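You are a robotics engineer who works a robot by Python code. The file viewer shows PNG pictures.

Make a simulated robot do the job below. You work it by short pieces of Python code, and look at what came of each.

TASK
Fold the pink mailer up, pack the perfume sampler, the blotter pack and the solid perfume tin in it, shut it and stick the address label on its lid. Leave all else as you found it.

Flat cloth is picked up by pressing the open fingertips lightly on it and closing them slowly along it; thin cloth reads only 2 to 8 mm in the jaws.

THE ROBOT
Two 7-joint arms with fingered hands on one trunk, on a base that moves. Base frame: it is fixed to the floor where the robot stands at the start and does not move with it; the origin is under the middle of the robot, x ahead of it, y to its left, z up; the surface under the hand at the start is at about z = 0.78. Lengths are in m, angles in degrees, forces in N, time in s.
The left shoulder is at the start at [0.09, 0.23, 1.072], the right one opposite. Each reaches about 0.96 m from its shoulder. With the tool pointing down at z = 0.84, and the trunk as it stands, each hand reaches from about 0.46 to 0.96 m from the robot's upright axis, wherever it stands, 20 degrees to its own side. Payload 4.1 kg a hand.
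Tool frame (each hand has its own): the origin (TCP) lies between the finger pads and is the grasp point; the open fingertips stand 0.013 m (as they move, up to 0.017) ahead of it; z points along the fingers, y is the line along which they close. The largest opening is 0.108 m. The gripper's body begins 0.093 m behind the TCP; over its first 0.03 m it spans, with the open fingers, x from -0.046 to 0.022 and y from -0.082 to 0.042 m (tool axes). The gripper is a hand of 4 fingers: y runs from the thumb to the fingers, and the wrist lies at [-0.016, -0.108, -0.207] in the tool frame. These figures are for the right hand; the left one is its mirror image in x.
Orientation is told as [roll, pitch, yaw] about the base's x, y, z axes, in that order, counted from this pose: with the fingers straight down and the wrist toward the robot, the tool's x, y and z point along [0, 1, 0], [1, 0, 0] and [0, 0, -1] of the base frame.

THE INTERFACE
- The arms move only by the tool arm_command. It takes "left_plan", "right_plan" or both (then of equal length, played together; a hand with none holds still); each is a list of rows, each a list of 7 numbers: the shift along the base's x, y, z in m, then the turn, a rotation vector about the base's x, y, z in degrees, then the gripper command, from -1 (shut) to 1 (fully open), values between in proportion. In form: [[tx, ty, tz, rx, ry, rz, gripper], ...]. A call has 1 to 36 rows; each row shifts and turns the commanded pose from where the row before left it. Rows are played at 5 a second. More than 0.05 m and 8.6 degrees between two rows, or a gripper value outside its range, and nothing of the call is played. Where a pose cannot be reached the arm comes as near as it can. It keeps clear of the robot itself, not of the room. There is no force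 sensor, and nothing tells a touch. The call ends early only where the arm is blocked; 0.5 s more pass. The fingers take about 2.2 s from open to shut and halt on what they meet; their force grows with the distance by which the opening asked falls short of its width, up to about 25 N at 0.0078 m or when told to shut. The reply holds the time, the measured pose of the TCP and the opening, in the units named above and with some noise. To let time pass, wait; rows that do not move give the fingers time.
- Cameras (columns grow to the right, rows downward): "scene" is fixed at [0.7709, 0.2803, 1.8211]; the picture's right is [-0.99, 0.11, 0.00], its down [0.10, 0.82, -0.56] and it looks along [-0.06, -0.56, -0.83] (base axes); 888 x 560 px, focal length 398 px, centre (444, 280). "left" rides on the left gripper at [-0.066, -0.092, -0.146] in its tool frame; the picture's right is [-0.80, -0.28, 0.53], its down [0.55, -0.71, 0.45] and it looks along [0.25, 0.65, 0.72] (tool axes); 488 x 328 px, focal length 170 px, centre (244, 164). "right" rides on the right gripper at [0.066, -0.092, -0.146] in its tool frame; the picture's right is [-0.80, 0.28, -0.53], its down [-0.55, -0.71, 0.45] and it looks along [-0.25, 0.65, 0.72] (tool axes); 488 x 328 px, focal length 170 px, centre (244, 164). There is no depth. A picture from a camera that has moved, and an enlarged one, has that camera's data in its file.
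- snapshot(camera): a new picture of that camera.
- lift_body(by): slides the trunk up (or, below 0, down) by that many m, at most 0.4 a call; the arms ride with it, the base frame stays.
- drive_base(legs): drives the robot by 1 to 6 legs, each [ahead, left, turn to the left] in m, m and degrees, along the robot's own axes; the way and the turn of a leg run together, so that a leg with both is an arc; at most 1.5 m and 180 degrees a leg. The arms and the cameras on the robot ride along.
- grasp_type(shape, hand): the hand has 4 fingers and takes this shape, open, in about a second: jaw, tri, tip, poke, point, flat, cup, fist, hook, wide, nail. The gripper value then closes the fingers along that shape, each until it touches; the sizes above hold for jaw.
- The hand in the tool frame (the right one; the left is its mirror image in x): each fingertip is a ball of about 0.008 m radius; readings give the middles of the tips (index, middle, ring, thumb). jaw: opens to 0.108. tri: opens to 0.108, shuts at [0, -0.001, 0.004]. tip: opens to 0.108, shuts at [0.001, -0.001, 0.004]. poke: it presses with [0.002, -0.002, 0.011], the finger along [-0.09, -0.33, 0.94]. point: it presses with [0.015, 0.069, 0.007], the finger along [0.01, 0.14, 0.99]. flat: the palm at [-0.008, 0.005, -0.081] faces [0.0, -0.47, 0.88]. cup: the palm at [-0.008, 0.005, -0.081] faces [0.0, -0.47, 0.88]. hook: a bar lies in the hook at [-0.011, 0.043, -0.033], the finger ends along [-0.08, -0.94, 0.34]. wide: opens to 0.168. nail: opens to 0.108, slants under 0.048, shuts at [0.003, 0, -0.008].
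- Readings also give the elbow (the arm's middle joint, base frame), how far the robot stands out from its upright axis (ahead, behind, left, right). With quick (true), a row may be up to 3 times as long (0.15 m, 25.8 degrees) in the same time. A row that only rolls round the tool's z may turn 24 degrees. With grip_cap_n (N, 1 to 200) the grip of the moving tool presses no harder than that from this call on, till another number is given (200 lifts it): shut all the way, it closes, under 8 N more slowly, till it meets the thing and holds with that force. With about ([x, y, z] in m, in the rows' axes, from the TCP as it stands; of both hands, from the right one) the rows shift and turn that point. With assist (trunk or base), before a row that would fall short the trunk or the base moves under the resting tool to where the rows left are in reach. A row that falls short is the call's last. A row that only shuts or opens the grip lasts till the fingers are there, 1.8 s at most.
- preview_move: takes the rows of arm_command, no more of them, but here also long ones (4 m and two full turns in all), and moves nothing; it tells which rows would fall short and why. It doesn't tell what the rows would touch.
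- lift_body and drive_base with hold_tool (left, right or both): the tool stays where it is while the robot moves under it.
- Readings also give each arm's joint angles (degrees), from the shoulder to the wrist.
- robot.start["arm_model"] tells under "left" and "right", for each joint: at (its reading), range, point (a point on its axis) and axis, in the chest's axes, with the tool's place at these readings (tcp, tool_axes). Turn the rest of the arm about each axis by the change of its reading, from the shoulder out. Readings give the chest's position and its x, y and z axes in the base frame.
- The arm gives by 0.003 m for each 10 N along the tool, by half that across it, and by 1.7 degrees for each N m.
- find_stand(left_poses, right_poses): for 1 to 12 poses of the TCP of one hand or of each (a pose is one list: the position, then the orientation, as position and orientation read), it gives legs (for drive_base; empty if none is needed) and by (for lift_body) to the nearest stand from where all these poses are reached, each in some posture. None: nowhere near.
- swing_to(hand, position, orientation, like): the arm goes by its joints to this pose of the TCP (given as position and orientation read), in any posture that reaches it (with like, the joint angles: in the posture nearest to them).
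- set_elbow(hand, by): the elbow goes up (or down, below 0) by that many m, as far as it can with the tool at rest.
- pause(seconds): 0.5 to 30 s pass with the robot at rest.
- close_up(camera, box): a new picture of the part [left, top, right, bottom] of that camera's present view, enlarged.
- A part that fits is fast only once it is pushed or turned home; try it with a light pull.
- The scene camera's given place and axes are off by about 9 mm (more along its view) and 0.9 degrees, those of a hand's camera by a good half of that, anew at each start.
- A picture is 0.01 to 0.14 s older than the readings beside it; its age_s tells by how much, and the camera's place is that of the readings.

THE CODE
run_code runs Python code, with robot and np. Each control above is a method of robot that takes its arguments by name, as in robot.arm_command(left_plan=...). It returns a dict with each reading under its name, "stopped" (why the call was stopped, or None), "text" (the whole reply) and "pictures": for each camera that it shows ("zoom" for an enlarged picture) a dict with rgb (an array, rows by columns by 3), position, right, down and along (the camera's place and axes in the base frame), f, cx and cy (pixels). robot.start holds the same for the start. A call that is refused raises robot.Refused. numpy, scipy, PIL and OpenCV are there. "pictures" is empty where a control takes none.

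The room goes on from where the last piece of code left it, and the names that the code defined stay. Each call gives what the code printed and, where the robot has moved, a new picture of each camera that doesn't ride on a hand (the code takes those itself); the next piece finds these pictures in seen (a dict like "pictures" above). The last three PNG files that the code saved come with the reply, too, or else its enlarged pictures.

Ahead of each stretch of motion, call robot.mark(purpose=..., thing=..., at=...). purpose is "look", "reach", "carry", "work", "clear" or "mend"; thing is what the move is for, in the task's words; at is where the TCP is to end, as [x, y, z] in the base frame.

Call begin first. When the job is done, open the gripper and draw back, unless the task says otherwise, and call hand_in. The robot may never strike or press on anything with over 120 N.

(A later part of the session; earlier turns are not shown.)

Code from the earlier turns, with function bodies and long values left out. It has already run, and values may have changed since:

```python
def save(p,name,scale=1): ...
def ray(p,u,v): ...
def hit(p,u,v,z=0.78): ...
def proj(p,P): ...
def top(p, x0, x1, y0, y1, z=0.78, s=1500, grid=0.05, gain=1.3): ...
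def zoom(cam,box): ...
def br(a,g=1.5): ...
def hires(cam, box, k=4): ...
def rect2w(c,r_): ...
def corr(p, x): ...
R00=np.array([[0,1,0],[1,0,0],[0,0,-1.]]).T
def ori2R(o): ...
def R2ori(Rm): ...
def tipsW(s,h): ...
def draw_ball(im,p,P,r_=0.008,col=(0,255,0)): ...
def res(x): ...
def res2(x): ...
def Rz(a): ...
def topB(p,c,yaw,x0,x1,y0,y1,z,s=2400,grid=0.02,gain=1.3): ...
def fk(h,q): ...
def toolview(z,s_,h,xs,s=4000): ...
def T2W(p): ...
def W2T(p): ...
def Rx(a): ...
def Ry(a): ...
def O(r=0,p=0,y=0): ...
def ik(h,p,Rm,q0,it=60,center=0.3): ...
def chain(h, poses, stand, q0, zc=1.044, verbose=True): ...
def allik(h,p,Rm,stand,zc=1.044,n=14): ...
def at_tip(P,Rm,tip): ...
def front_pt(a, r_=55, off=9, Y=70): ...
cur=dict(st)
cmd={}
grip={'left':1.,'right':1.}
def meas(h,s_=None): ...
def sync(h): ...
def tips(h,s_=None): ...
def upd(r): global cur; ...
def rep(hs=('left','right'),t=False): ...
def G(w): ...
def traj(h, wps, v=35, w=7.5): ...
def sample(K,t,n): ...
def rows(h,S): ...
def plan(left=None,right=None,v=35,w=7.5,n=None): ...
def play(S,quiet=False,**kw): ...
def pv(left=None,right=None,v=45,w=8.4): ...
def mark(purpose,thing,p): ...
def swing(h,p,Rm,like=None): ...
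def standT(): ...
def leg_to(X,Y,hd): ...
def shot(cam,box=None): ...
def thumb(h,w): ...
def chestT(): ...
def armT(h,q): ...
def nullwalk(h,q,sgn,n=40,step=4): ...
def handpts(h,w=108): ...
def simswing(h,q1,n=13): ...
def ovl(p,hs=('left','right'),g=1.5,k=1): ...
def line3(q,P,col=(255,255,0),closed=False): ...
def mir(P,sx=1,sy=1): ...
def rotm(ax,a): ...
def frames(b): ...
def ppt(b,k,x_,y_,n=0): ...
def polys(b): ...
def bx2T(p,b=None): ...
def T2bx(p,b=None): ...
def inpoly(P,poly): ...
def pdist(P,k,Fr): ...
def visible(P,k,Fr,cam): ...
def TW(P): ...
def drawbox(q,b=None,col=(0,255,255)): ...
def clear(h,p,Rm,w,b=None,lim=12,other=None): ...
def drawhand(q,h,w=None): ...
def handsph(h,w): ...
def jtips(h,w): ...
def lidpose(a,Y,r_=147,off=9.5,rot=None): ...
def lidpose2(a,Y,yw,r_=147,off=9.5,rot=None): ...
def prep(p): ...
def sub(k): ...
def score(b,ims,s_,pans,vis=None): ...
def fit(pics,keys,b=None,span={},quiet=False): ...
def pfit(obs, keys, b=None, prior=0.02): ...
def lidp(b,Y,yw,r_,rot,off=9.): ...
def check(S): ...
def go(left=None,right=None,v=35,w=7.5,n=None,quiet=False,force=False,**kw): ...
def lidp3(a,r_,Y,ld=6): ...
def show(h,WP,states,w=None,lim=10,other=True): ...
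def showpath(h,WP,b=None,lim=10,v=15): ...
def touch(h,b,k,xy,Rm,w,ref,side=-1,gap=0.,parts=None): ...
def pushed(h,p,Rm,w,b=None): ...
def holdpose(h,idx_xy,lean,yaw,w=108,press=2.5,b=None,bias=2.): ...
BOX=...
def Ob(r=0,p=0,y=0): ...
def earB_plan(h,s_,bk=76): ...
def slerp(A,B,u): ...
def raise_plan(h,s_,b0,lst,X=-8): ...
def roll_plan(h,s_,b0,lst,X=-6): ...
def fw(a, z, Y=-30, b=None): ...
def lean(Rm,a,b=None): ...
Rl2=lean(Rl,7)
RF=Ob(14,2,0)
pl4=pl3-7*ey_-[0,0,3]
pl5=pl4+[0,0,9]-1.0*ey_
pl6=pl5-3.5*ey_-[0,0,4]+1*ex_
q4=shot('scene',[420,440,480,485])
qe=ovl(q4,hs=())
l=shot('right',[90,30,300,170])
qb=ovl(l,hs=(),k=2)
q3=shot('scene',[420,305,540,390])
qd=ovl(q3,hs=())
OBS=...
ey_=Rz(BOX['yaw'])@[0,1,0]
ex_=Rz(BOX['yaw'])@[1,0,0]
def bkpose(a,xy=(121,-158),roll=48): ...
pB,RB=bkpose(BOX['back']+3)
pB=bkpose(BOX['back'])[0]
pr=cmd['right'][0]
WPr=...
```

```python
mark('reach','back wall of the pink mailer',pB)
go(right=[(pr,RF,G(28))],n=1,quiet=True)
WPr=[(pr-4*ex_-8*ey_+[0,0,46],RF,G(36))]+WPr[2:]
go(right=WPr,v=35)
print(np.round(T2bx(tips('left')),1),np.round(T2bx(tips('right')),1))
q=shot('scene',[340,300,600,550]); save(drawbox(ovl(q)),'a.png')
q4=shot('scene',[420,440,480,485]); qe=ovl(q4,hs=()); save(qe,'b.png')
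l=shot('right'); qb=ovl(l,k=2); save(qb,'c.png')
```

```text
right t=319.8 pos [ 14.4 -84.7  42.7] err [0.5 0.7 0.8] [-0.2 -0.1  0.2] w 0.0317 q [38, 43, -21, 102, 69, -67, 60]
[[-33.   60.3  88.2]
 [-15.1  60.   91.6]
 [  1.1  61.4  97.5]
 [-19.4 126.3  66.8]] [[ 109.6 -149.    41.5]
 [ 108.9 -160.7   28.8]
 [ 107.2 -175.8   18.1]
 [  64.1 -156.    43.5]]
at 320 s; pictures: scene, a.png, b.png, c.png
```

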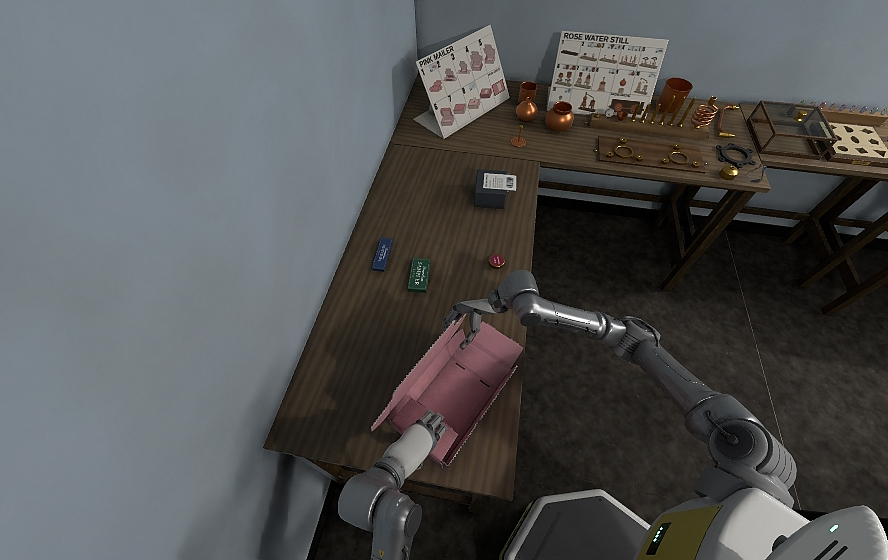

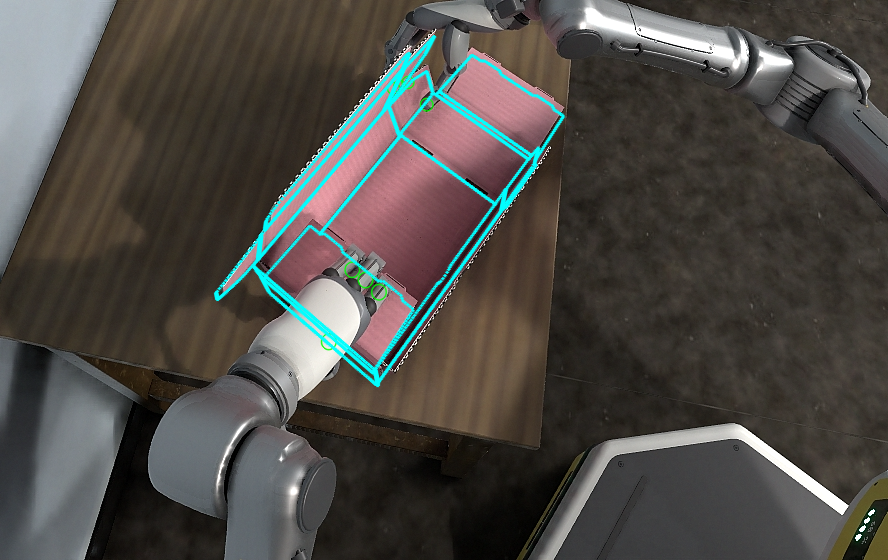

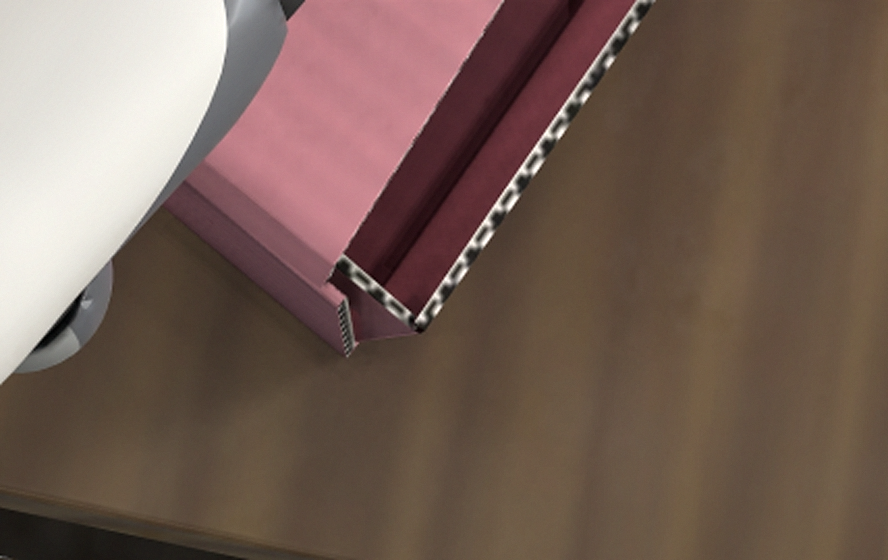

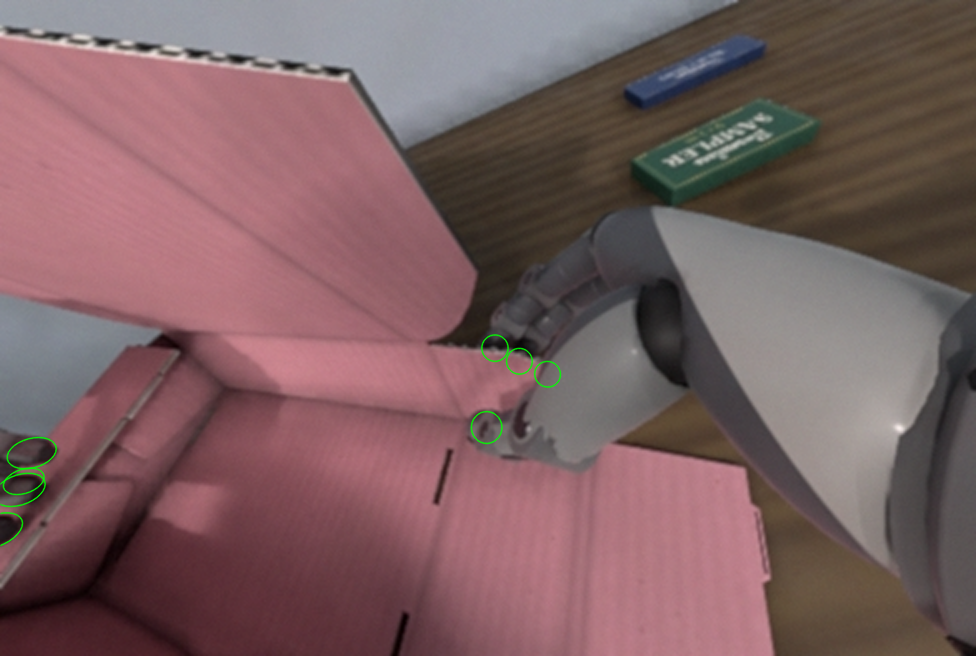

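```python
q3=shot('scene',[420,305,540,390]); qd=ovl(q3,hs=()); save(qd,'a.png')
q5=shot('scene',[355,385,475,480]); qa=ovl(q5,hs=()); save(qa,'b.png')
l=shot('right',[0,150,140,310]); qg=ovl(l,hs=(),k=2); save(qg,'c.png')
```

```text
at 320 s; pictures: a.png, b.png, c.png
```

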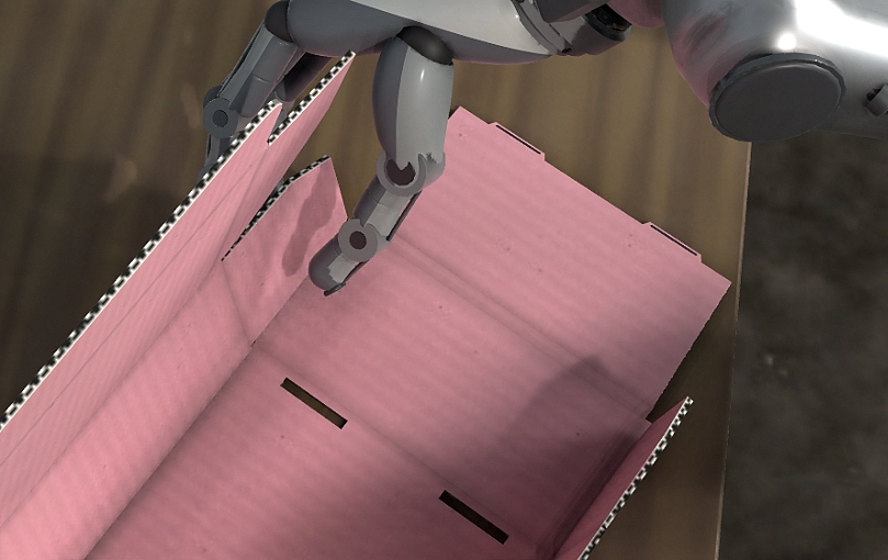

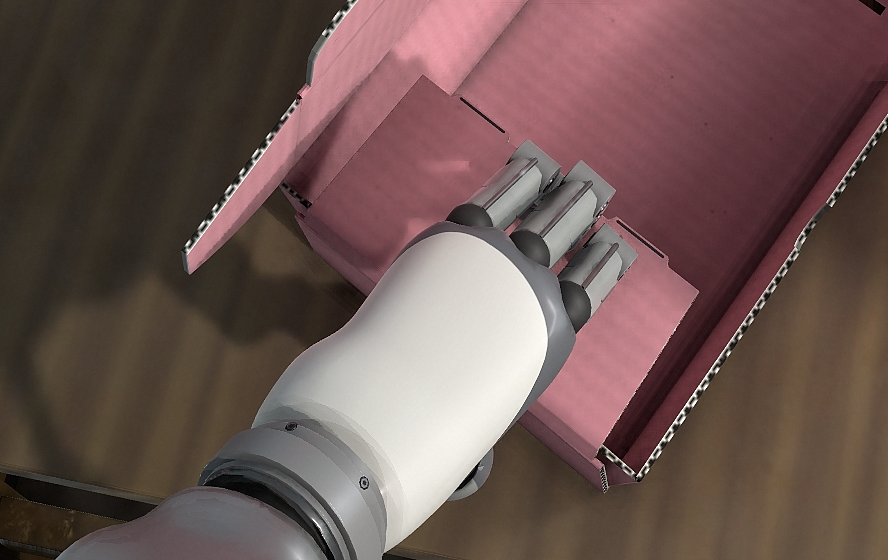

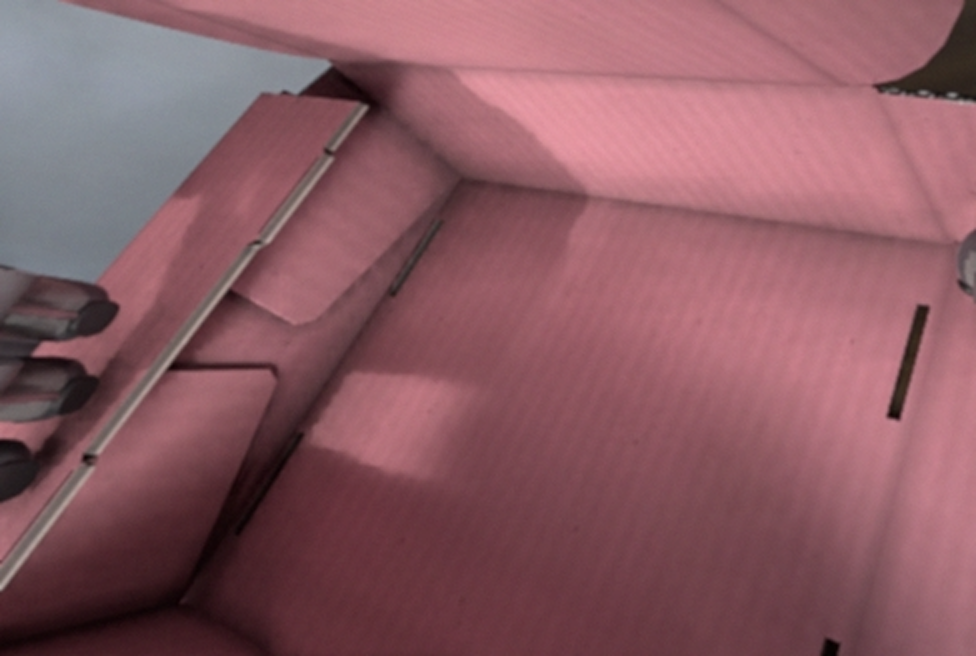

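```python
OBS=[(qd,'innerR',(70.4,-267.3),(461,107)),(qd,'innerR',(-70.4,-267.3),(731,283)),(qd,'earBR',(129.2,-189.5),(328,158)),(qd,'wingR',(268.2,-171.2),(353,53)),(qd,'base',(76,-120.5),(253,344)),(qd,'earFR',(-129.2,-189.5),(690,399)),
(qe,'sideL',(-78,192),(343,301)),(qe,'sideL',(-78,124),(351,353)),(qe,'front',(-147,118),(420,327)),(qe,'innerL',(-73.6,198.3),(339,259)),
(qa,'wingL',(268.2,171.2),(183,252)),(qa,'wingL',(213,171.2),(190,273)),(qa,'back',(147.5,118),(283,186)),(qa,'innerL',(70.4,267.3),(422,74)),(qa,'innerL',(-70.4,267.3),(698,291)),(qa,'innerL',(73.6,198.3),(310,207)),(qa,'sideL',(78,192),(297,215)),
(qg,'earBL',(81.5,188),(298,323)),(qg,'earFL',(-81.5,188),(275,370)),(qg,'innerL',(70.4,267.3),(365,106)),(qg,'base',(76,120.5),(462,180)),(qg,'innerL',(73.6,198.3),(265,96))]
BOX.update(pfit(OBS,['x','y','yaw','front','back','lid','sideL','stripL','innerL','earFL','earBL']))
ey_=Rz(BOX['yaw'])@[0,1,0]; ex_=Rz(BOX['yaw'])@[1,0,0]
print(np.round(T2bx(tips('left')),1),np.round(T2bx(tips('right')),1),np.round(T2bx(bkpose(BOX['back'])[0]),1),np.round(T2bx(cmd['right'][0]),1))
```

```text
{'x': 5.3, 'y': 86.5, 'yaw': -25.9, 'front': 78.1, 'back': 77.0, 'lid': 23.0, 'sideL': 88.8, 'stripL': 21.5, 'innerL': 64.7, 'earFL': 85.8, 'earBL': 82.3} res mm [1.6 0.7 1.4 0.7 1.6 1.9 1.7 1.8 0.5 1.9 0.8 0.7 1.1 1.6 1.  2.4 1.1 2.9
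 2.2 0.7 4.  3. ]
[[-33.6  69.4  88.2]
 [-15.7  68.8  91.6]
 [  0.6  70.   97.5]
 [-18.9 135.2  66.8]] [[ 105.7 -142.2   41.5]
 [ 104.8 -153.8   28.8]
 [ 102.8 -169.    18.1]
 [  60.  -148.4   43.5]] [  86.1 -158.    42.2] [  83.  -150.8   41.9]
at 320 s; pictures: none, as the robot has not moved
```

```python
def roll_plan(h,s_,b0,lst,X=-12,ln=7,verbose=True):
    sg=1 if s_=='L' else -1; W_=[];S_=[]; oh='right' if h=='left' else 'left'
    for a,th,st_,r_,zt,Yt in lst:
        b=dict(b0,**{'side'+s_:a,'strip'+s_:st_,'inner'+s_:th-st_})
        F_=T2bx(ppt(b,'inner'+s_,X,(198.3+r_)*sg,-8.8),b); d=np.array([F_[1]*sg-Yt,F_[2]-zt]); wv=np.linalg.norm(d)-16
        pit=-np.degrees(np.arctan2(d[1],-d[0])); Rm=lean(O(0,pit,-90*sg+b['yaw']),ln,b); t=jtips(h,wv)
        p=bx2T(F_-[19,0,0],b)-Rm@t[0]
        W_.append((p,Rm,G(wv))); S_.append(b)
        if verbose: print(th,'pit %.0f w %.0f'%(pit,wv),np.round(T2bx(p,b)),clear(h,p,Rm,wv,b,lim=8,other=(*cmd[oh],54*(grip[oh]+1))))
    return W_,S_
UP,US=roll_plan('left','L',dict(BOX,back=90,lid=27),[(88.5,52,22,53,58,131.5)])
pB,RB=bkpose(BOX['back']+2); pB=bkpose(BOX['back'])[0]+1*ex_
mark('work','back wall of the pink mailer',bkpose(91)[0])
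go(right=[(pB,RB,G(20))],n=2,quiet=True)
go(right=[(pB,RB,-1)],n=1,grip_cap_n=10)
go(left=UP,v=12,w=5)
print(np.round(T2bx(tips('left')),1),np.round(T2bx(tips('right')),1))
q=shot('scene',[340,300,600,550]); save(drawbox(ovl(q),dict(BOX,sideL=88.5,stripL=22,innerL=30)),'a.png')
l=shot('right',[0,150,140,310]); qg=ovl(l,hs=(),k=2); save(qg,'c.png')
```

```text
52 pit -51 w 59 [-19. 111.  92.] palm/wingL 4, thumb/earFL 1, thumb/sideL 1, thumb/stripL 4, index/innerL 0
right t=322.5 pos [ 15.2 -94.5  43.3] err [ 0.7 -0.8  1.1] [ 0.1  0.3 -0.4] w 0.0 q [39, 44, -21, 100, 70, -67, 58]
left t=324.4 pos [ 35.8 194.5  93.1] err [-1.   0.1  1.6] [-0.1 -0.2  0.1] w 0.0589 q [34, 39, -13, 104, 121, -62, -60]
[[-31.8  85.  117.6]
 [-13.5  84.4 121.2]
 [  5.1  87.3 126.3]
 [-12.7 132.3  62.4]] [[  94.6 -148.4   45.5]
 [  92.  -161.8   31.6]
 [  87.1 -176.    20.5]
 [  80.2 -154.4   43.1]]
at 324 s; pictures: scene, a.png, c.png
```

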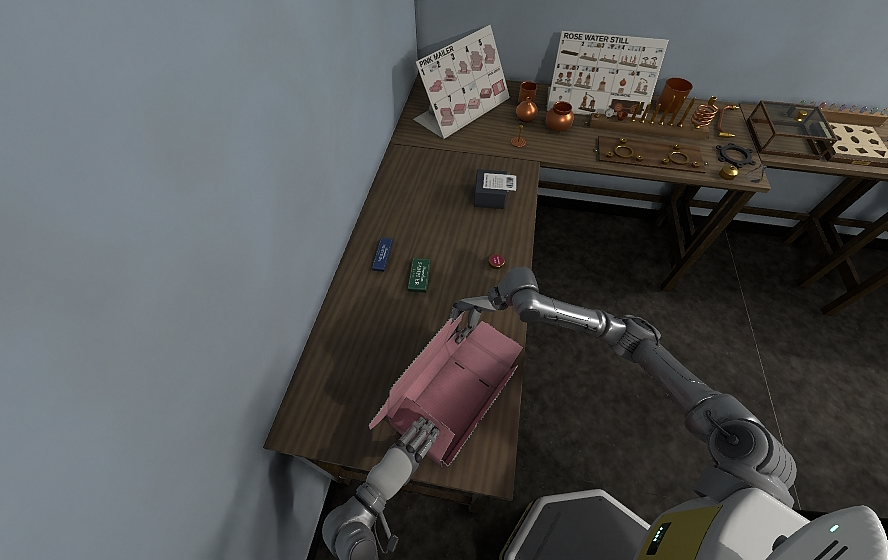

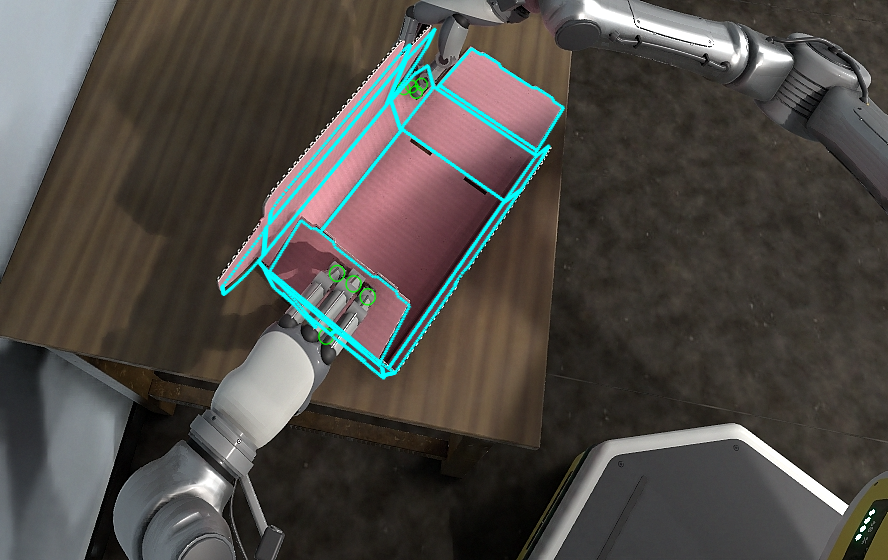

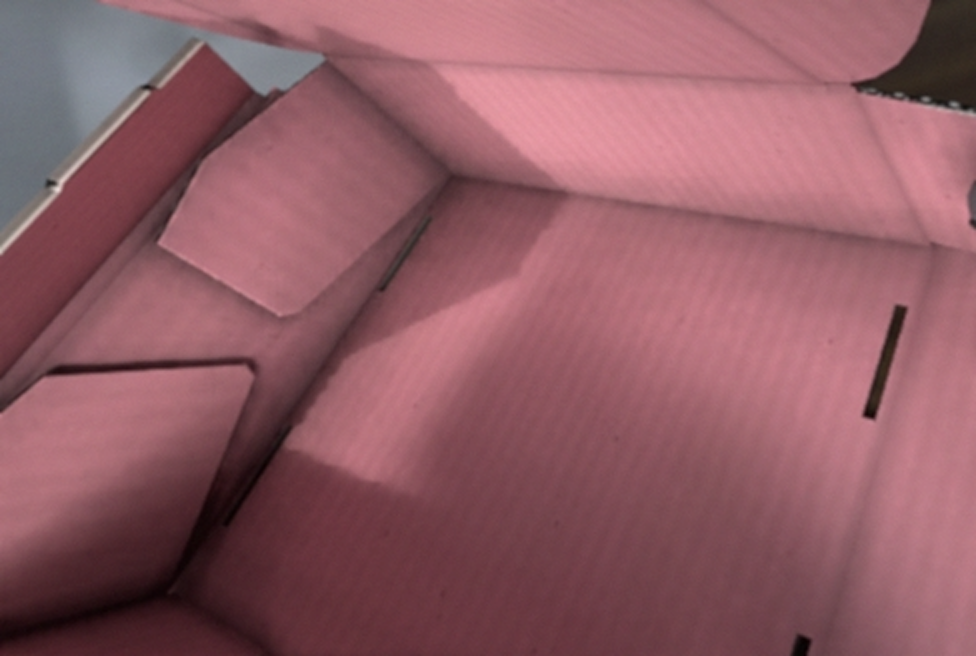

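```python
BOX.update(sideL=88.5,stripL=22,innerL=30)
WB=[(bkpose(a)[0]-[0,0,dz],bkpose(min(a+1,91))[1],-1) for a,dz in[(79,2),(85,2.5),(91.5,2.5)]]
go(right=WB,v=3.5,w=3)
print(np.round(T2bx(tips('left')),1),np.round(T2bx(tips('right')),1))
q=shot('scene',[340,300,600,550]); save(drawbox(ovl(q),dict(BOX,back=90,lid=28)),'a.png')
l=shot('right',[0,130,160,310]); qg=ovl(l,hs=(),k=2); save(drawbox(ovl(l,hs=(),k=2),dict(BOX,back=90,lid=28)),'c.png')
```

```text
right t=325.9 pos [  4.1 -87.8  43.5] err [0.6 0.6 2.7] [-0.1 -0.  -0.3] w 0.0 q [32, 43, -19, 107, 63, -58, 54]
[[-31.4  84.8 117.3]
 [-13.1  84.1 120.9]
 [  5.5  87.  126. ]
 [-11.8 131.3  63.7]] [[  84.3 -148.3   46.8]
 [  81.4 -161.4   33.9]
 [  78.6 -175.5   23.5]
 [  67.4 -154.    42.5]]
at 326 s; pictures: scene, a.png, c.png
```

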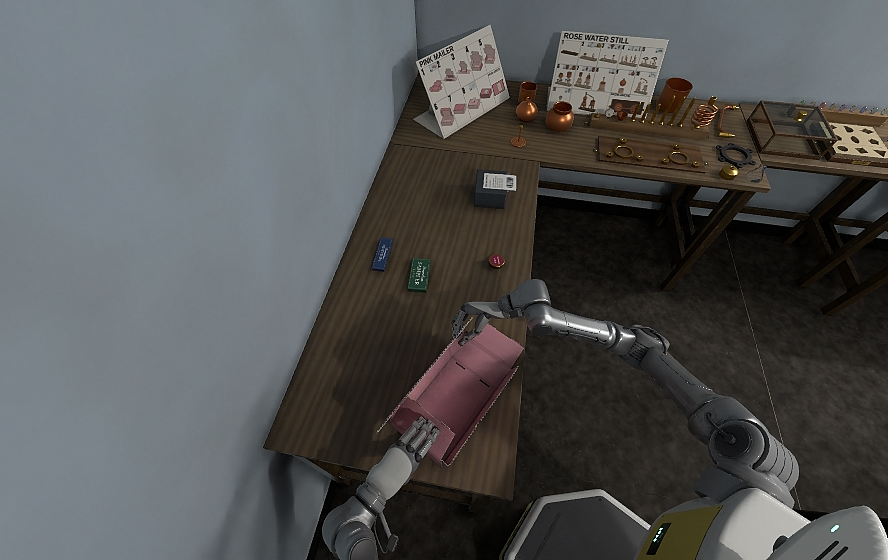

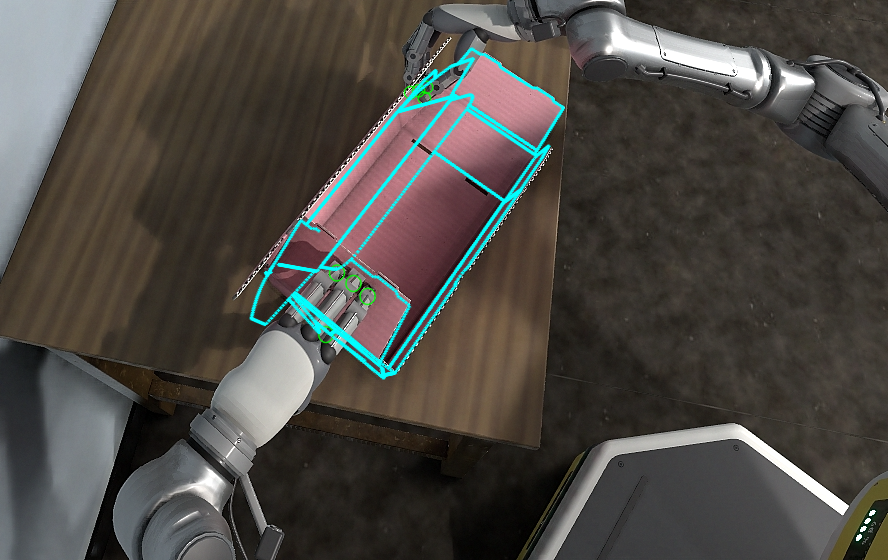

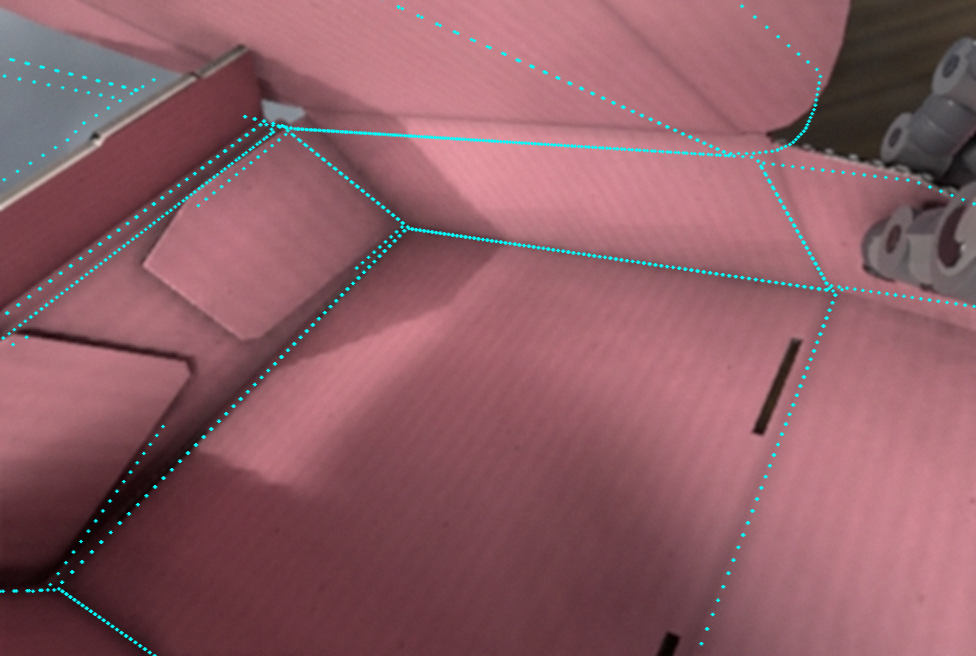

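```python
q3=shot('scene',[420,305,540,390]); qd=ovl(q3,hs=()); save(qd,'a.png')
q5=shot('scene',[355,385,475,480]); qa=ovl(q5,hs=()); save(qa,'b.png')
l=shot('left'); qc=ovl(l,hs=(),k=2); save(qc,'c.png')
```

```text
at 326 s; pictures: a.png, b.png, c.png
```

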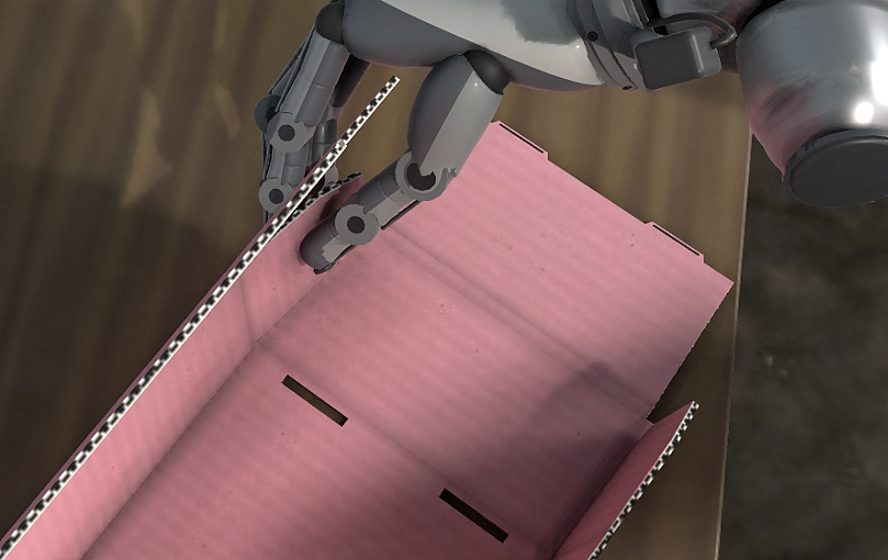

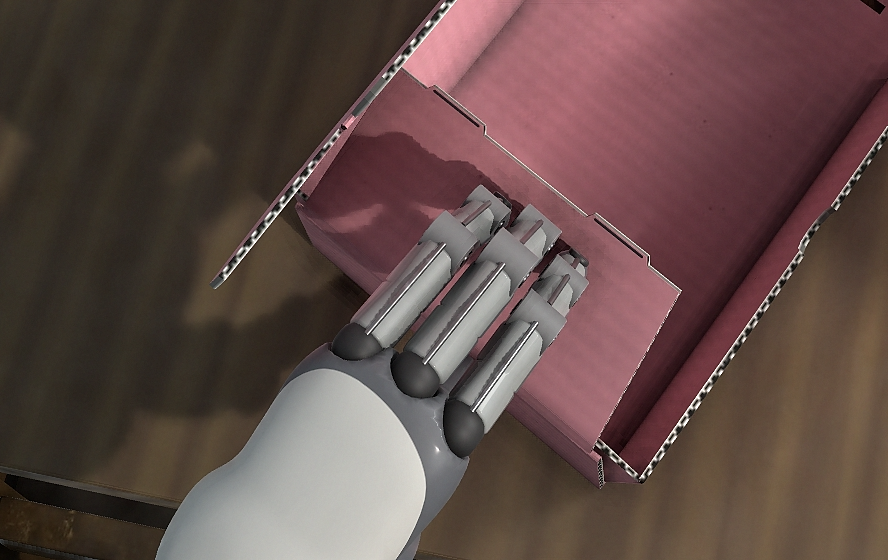

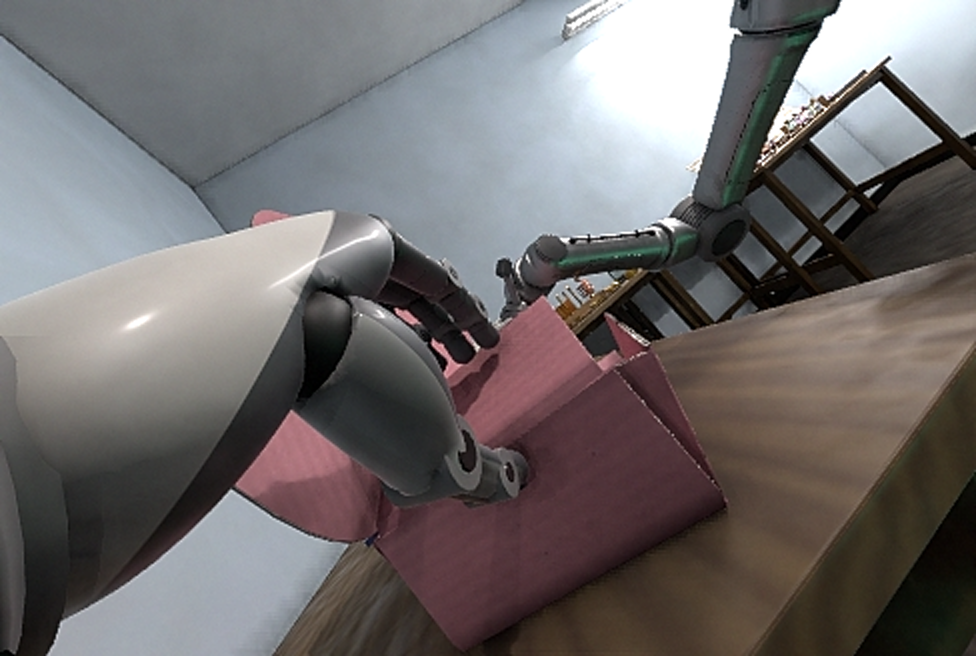

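```python
OBS=[(qd,'innerR',(-70.4,-267.3),(733,283)),(qd,'earBR',(129.2,-189.5),(359,175)),(qd,'wingR',(268.2,-171.2),(396,78)),(qd,'base',(76,-120.5),(255,343)),(qd,'earFR',(-129.2,-189.5),(695,403)),(qd,'innerR',(53,-270.3),(500,121)),
(qa,'wingL',(268.2,171.2),(214,284)),(qa,'wingL',(213,171.2),(215,288)),(qa,'innerL',(70.4,267.3),(403,68)),(qa,'innerL',(-70.4,267.3),(681,291)),(qa,'sideL',(78,192),(296,206)),(qa,'sideL',(-78,192),(600,459)),(qa,'sideL',(-78,124),(602,486)),(qa,'front',(-147,118),(640,481)),(qa,'innerL',(-73.6,198.3),(597,441)),
(qg,'earBL',(81.5,188),(246,340)),(qg,'earFL',(-81.5,188),(190,361)),(qg,'earBL',(129.2,189.5),(143,264)),(qg,'innerL',(70.4,267.3),(243,46)),(qg,'base',(76,120.5),(407,228)),(qg,'back',(147.5,-118),(772,145)),(qc,'innerL',(-70.4,267.3),(543,296)),(qc,'sideL',(-78,192),(616,374)),(qc,'sideL',(-78,124),(726,506)),(qc,'front',(-147,118),(650,350))]
BOX.update(pfit(OBS,['x','y','yaw','front','back','lid','sideL','stripL','innerL','earFL','earBL','earBR'],dict(BOX,back=83)))
ey_=Rz(BOX['yaw'])@[0,1,0]; ex_=Rz(BOX['yaw'])@[1,0,0]
print(np.round(T2bx(tips('left')),1))
RW,RS=roll_plan('left','L',dict(BOX,back=88,lid=26,earFL=88,earBL=88),[(89,75,22,51,54,130.8),(89,95,24,48,50,130.6),(89,115,26,46,46,130.5),(89,135,27,44,43,130.4),(89,152,27,43,41,130.4)])
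```

```text
{'x': 6.3, 'y': 85.9, 'yaw': -26.5, 'front': 75.5, 'back': 84.2, 'lid': 20.4, 'sideL': 89.8, 'stripL': 39.4, 'innerL': 12.7, 'earFL': 84.8, 'earBL': 80.9, 'earBR': 5.4} res mm [1.8 0.2 0.6 1.3 1.2 2.7 2.5 1.7 2.4 0.8 1.1 1.5 2.5 1.3 1.3 4.4 2.4 0.6
 2.  3.6 1.5 0.8 2.1 6.2 0.4]
[[-33.4  84.5 117.3]
 [-15.   84.1 120.9]
 [  3.5  87.2 126. ]
 [-14.2 131.3  63.7]]
75 pit -37 w 57 [-20. 104.  81.] thumb/earFL 2, thumb/sideL 1, thumb/stripL 7, index/innerL 0
95 pit -27 w 51 [-21. 102.  71.] thumb/earFL 1, thumb/sideL 0, index/innerL 0
115 pit -18 w 44 [-21. 103.  61.] thumb/earFL 1, thumb/sideL 0, index/innerL 0
135 pit -9 w 34 [-22. 106.  52.] thumb/earFL 2, thumb/sideL 1, index/innerL 0
152 pit -2 w 24 [-22. 110.  47.] thumb/earFL 2, thumb/sideL 1, thumb/stripL 7, index/innerL 0
at 326 s; pictures: none, as the robot has not moved
```

```python
def lag(h): return np.linalg.norm(meas(h)[0]-cmd[h][0])
mark('work','left inner panel of the pink mailer',RW[-1][0])
mid=lambda A,B,u=.5:(A[0]+(B[0]-A[0])*u,slerp(A[1],B[1],u),A[2]+(B[2]-A[2])*u)
go(left=[RW[0],RW[1],mid(RW[1],RW[2])],v=9,w=4,grip_cap_n=10)
print(np.round(T2bx(tips('left')),1))
if lag('left')<5.5:
    go(left=[RW[2],RW[3]],v=8,w=4); print(np.round(T2bx(tips('left')),1))
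q=shot('scene',[340,300,600,550]); save(ovl(q),'a.png')
l=shot('right',[0,130,160,310]); qg=ovl(l,hs=(),k=2); save(qg,'b.png')
l=shot('left'); qc=ovl(l,hs=(),k=2); save(qc,'c.png')
```

```text
left t=328.1 pos [ 32.4 186.9  69.9] err [-0.7  0.1  4.3] [-0.2 -0.  -0.1] w 0.0492 q [46, 47, -30, 112, 99, -62, -38]
[[-31.7  69.6  77.9]
 [-13.3  71.1  79.9]
 [  3.2  76.5  83.9]
 [-18.  129.3  56.2]]
left t=329.4 pos [ 33.7 189.9  68.3] err [-0.2 -0.7 16.1] [-2.   0.7  0.1] w 0.0473 q [52, 48, -36, 114, 92, -67, -28]
[[-29.7  71.3  69.6]
 [-11.9  71.8  72.4]
 [  4.2  80.2  76.7]
 [-19.2 130.4  61.3]]
at 329 s; pictures: scene, a.png, b.png, c.png
```

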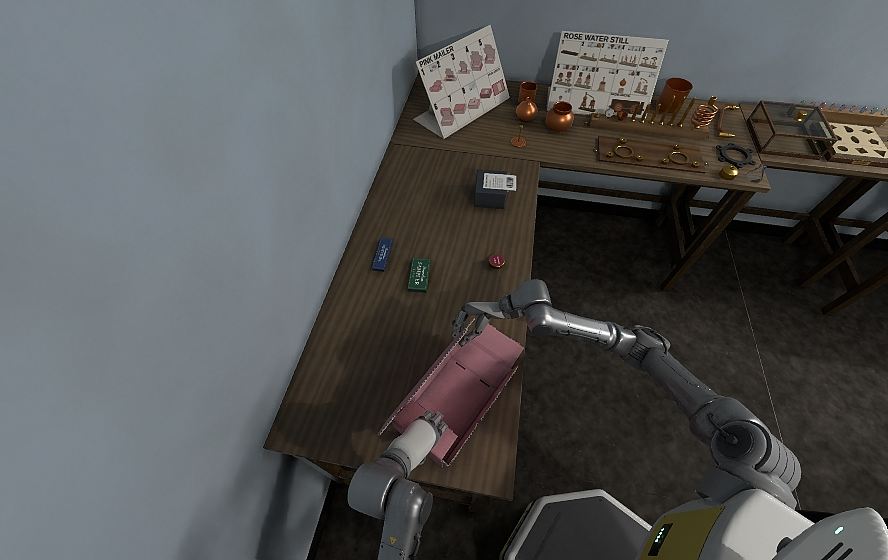

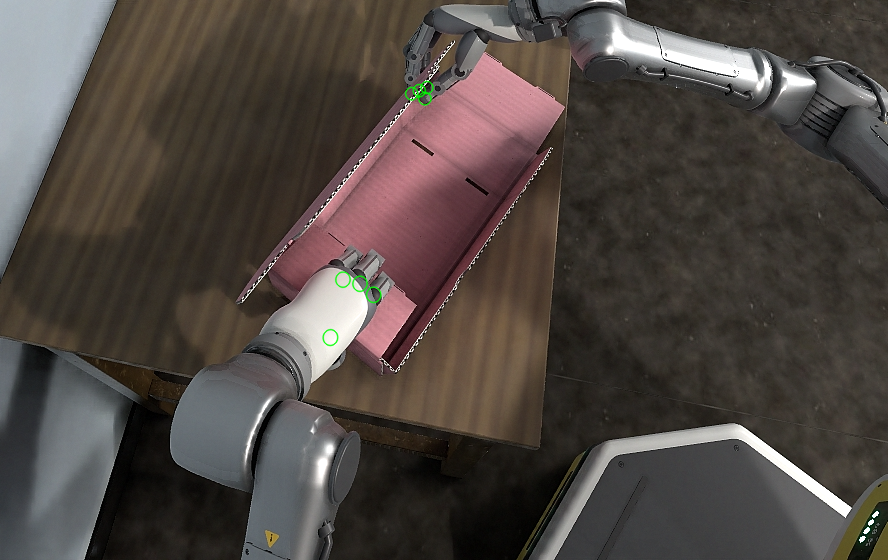

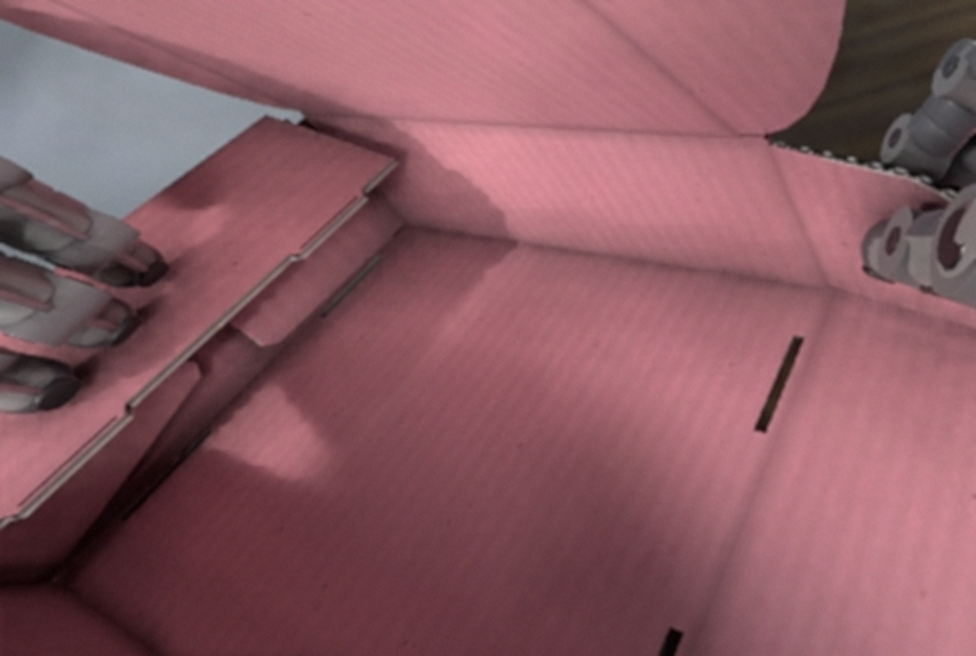

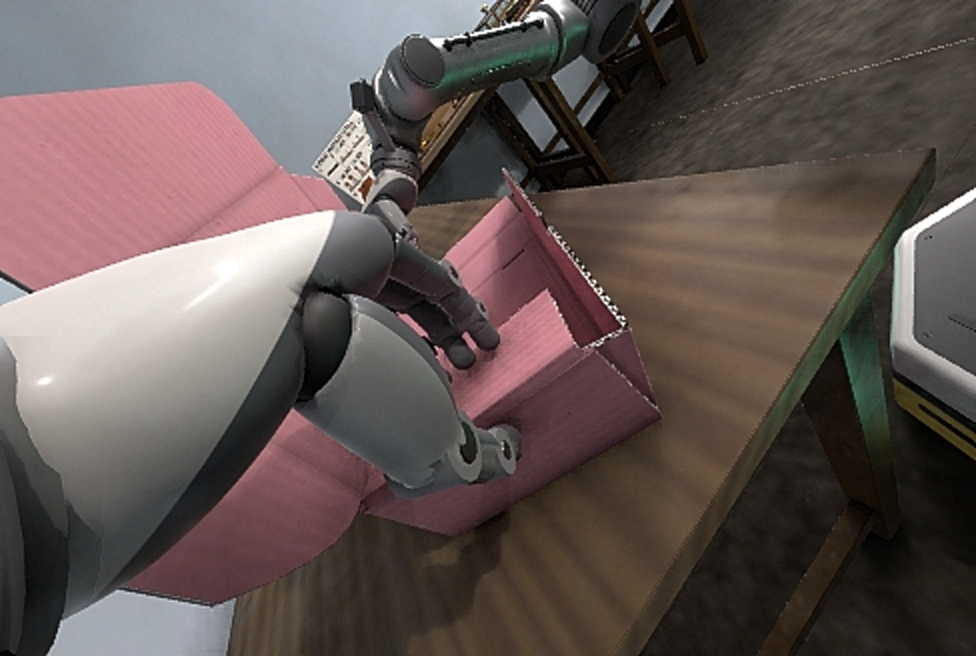

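```python
q4=shot('scene',[425,445,465,475]); qe=ovl(q4,hs=()); save(qe,'a.png')
l=shot('left',[260,140,340,220]); qh=ovl(l,hs=(),k=2); save(qh,'b.png')
q5=shot('scene',[355,385,475,480]); qa=ovl(q5,hs=()); save(qa,'c.png')
M=mid(RW[1],RW[2])
mark('mend','left inner panel of the pink mailer',M[0])
go(left=[(M[0]+[0,0,1],M[1],M[2])],v=10,w=5)
print(np.round(T2bx(tips('left')),1))
```

```text
left t=330.5 pos [ 33.2 185.1  69. ] err [ 0.  -1.7  2.4] [0.4 0.3 0.2] w 0.0461 q [46, 47, -31, 112, 99, -62, -37]
[[-29.8  70.9  76.1]
 [-10.5  70.   77.3]
 [  5.4  70.9  83.5]
 [-15.3 130.   54.9]]
at 331 s; pictures: scene, a.png, b.png, c.png
```

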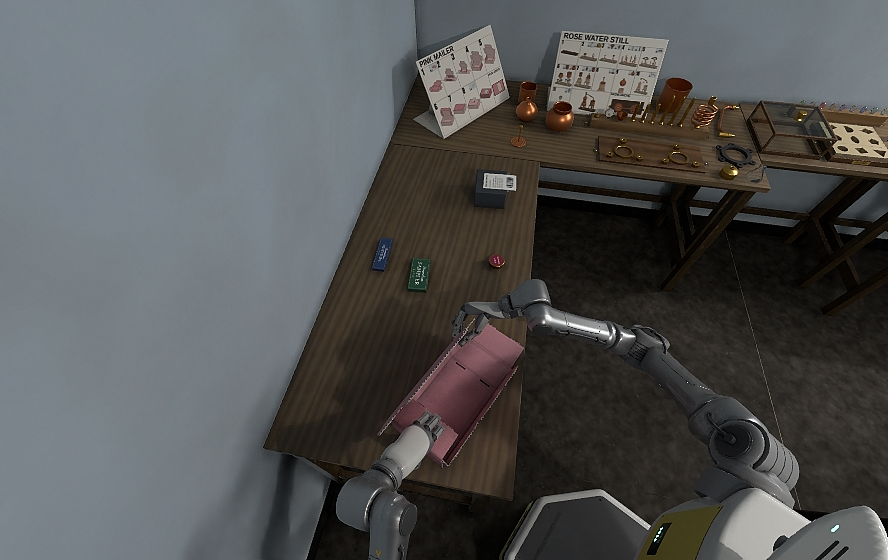

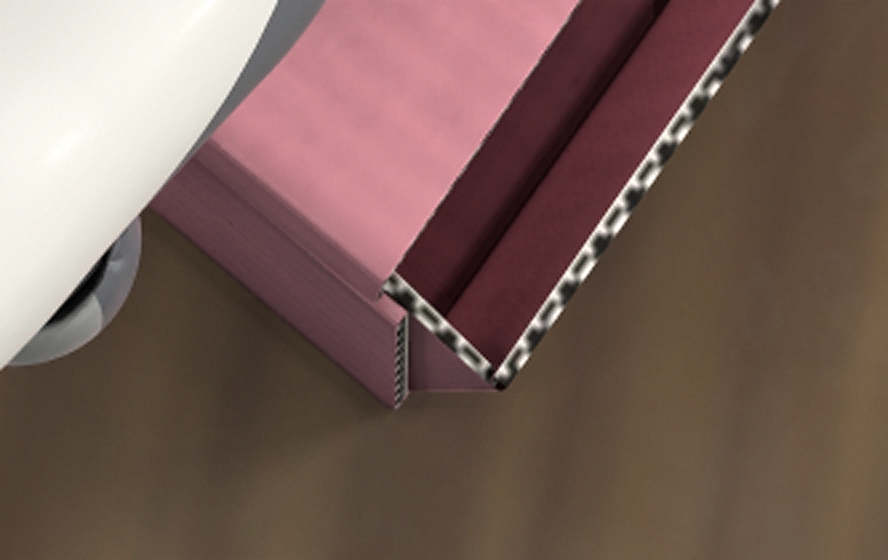

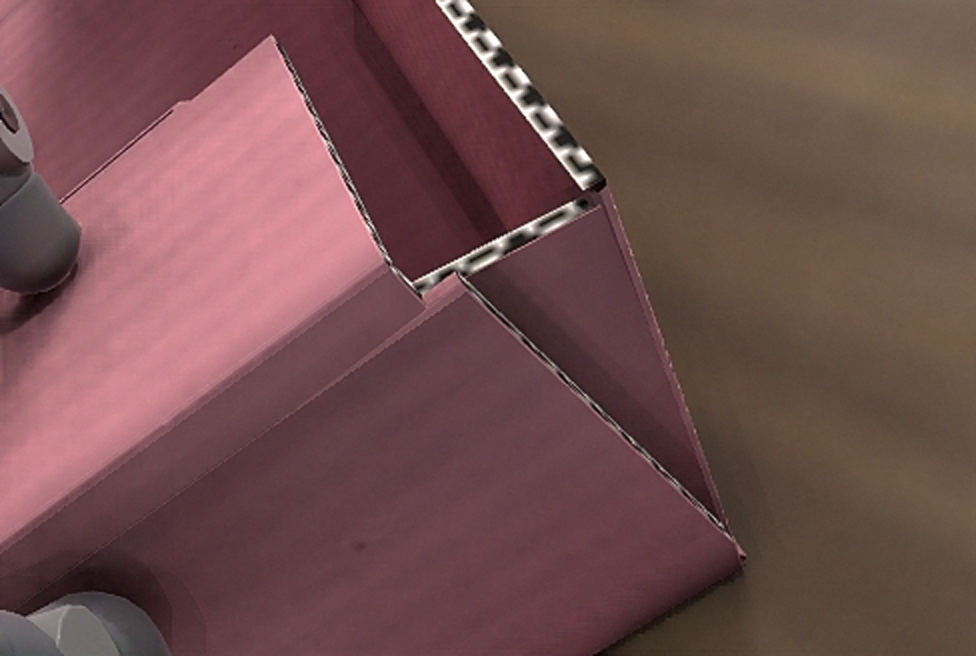

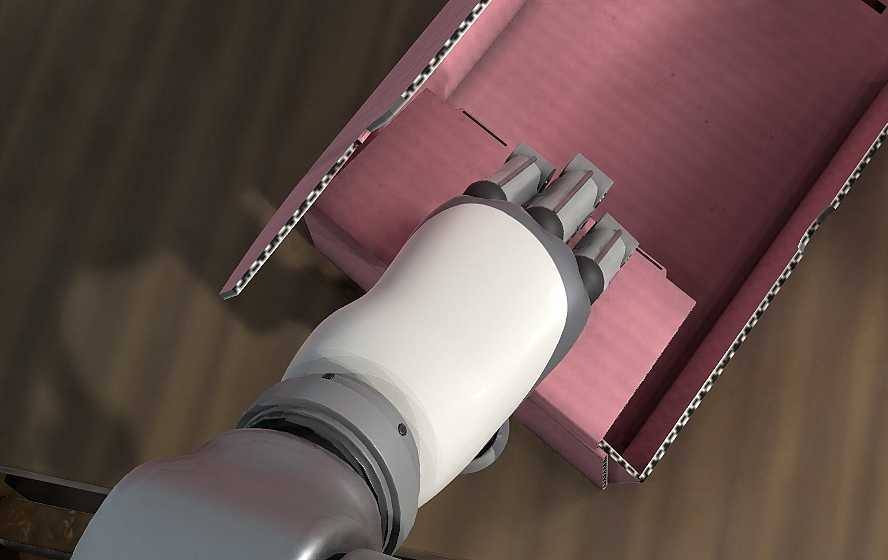

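```python
RWd=Rz(BOX['yaw'])@Rx(52)@R00
pr,Rr=cmd['right']
pW=bx2T([15,-208,72])
mark('mend','front and back walls of the pink mailer',pW)
go(left=[(M[0]-[0,0,2],M[1],M[2])],right=[(pr+4*ex_+[0,0,2],Rr,G(30))],n=3,quiet=True)
go(right=[(pr+6*ex_-Rr[:,2]*45-15*ey_,RWd,G(50)),(bx2T([60,-215,72]),RWd,G(80)),(pW,RWd,1)],v=25)
r=upd(robot.grasp_type(shape='wide',hand='right')); grip['right']=1.
rep(t=True)
print(np.round(T2bx(tips('left')),1),np.round(T2bx(tips('right')),1))
q3=shot('scene',[420,285,550,390]); qd=ovl(q3); save(qd,'a.png')
q5=shot('scene',[355,385,475,480]); qa=ovl(q5,hs=()); save(qa,'b.png')
l=shot('right'); qb=ovl(l,k=2); save(qb,'c.png')
```

```text
right t=334.0 pos [ -73.2 -106.2   72.9] err [-0.1  0.7  0.9] [-0.2 -0.1 -0.4] w 0.0729 q [22, 51, -9, 117, 72, -58, 56]
left t=335.3 pos [ 32.3 186.   65.5] err [-0.8 -0.8  1.9] [0.1 0.3 0.1] w 0.0479 q [46, 47, -31, 112, 99, -62, -37]
   tips [[9.7, 163.4, 71.5], [26.9, 153.9, 75.7], [41.9, 147.9, 80.2], [48.8, 210.3, 51.3]] tool [[-9.5, 30.7, 5.2], [10.5, 32.2, 3.8], [27.0, 32.1, 0.9], [2.3, -32.5, 2.1]]
right t=335.3 pos [ -73.  -106.3   72.9] err [0.2 0.7 0.9] [-0.2  0.  -0.3] w 0.1643 q [23, 51, -9, 117, 72, -58, 56]
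   tips [[4.5, -156.0, 90.4], [-1.4, -162.0, 75.5], [-6.7, -176.7, 64.8], [-161.1, -82.9, 74.8]] tool [[7.8, 91.6, -18.2], [-8.9, 89.0, -15.3], [-26.9, 90.9, -20.8], [-10.0, -89.2, -16.1]]
[[-31.6  70.9  71.5]
 [-11.9  70.1  75.7]
 [  4.2  71.4  80.2]
 [-17.5 130.4  51.3]] [[ 106.4 -217.2   90.4]
 [ 103.7 -225.3   75.5]
 [ 105.6 -240.7   64.8]
 [ -74.5 -225.7   74.8]]
at 335 s; pictures: scene, a.png, b.png, c.png
```

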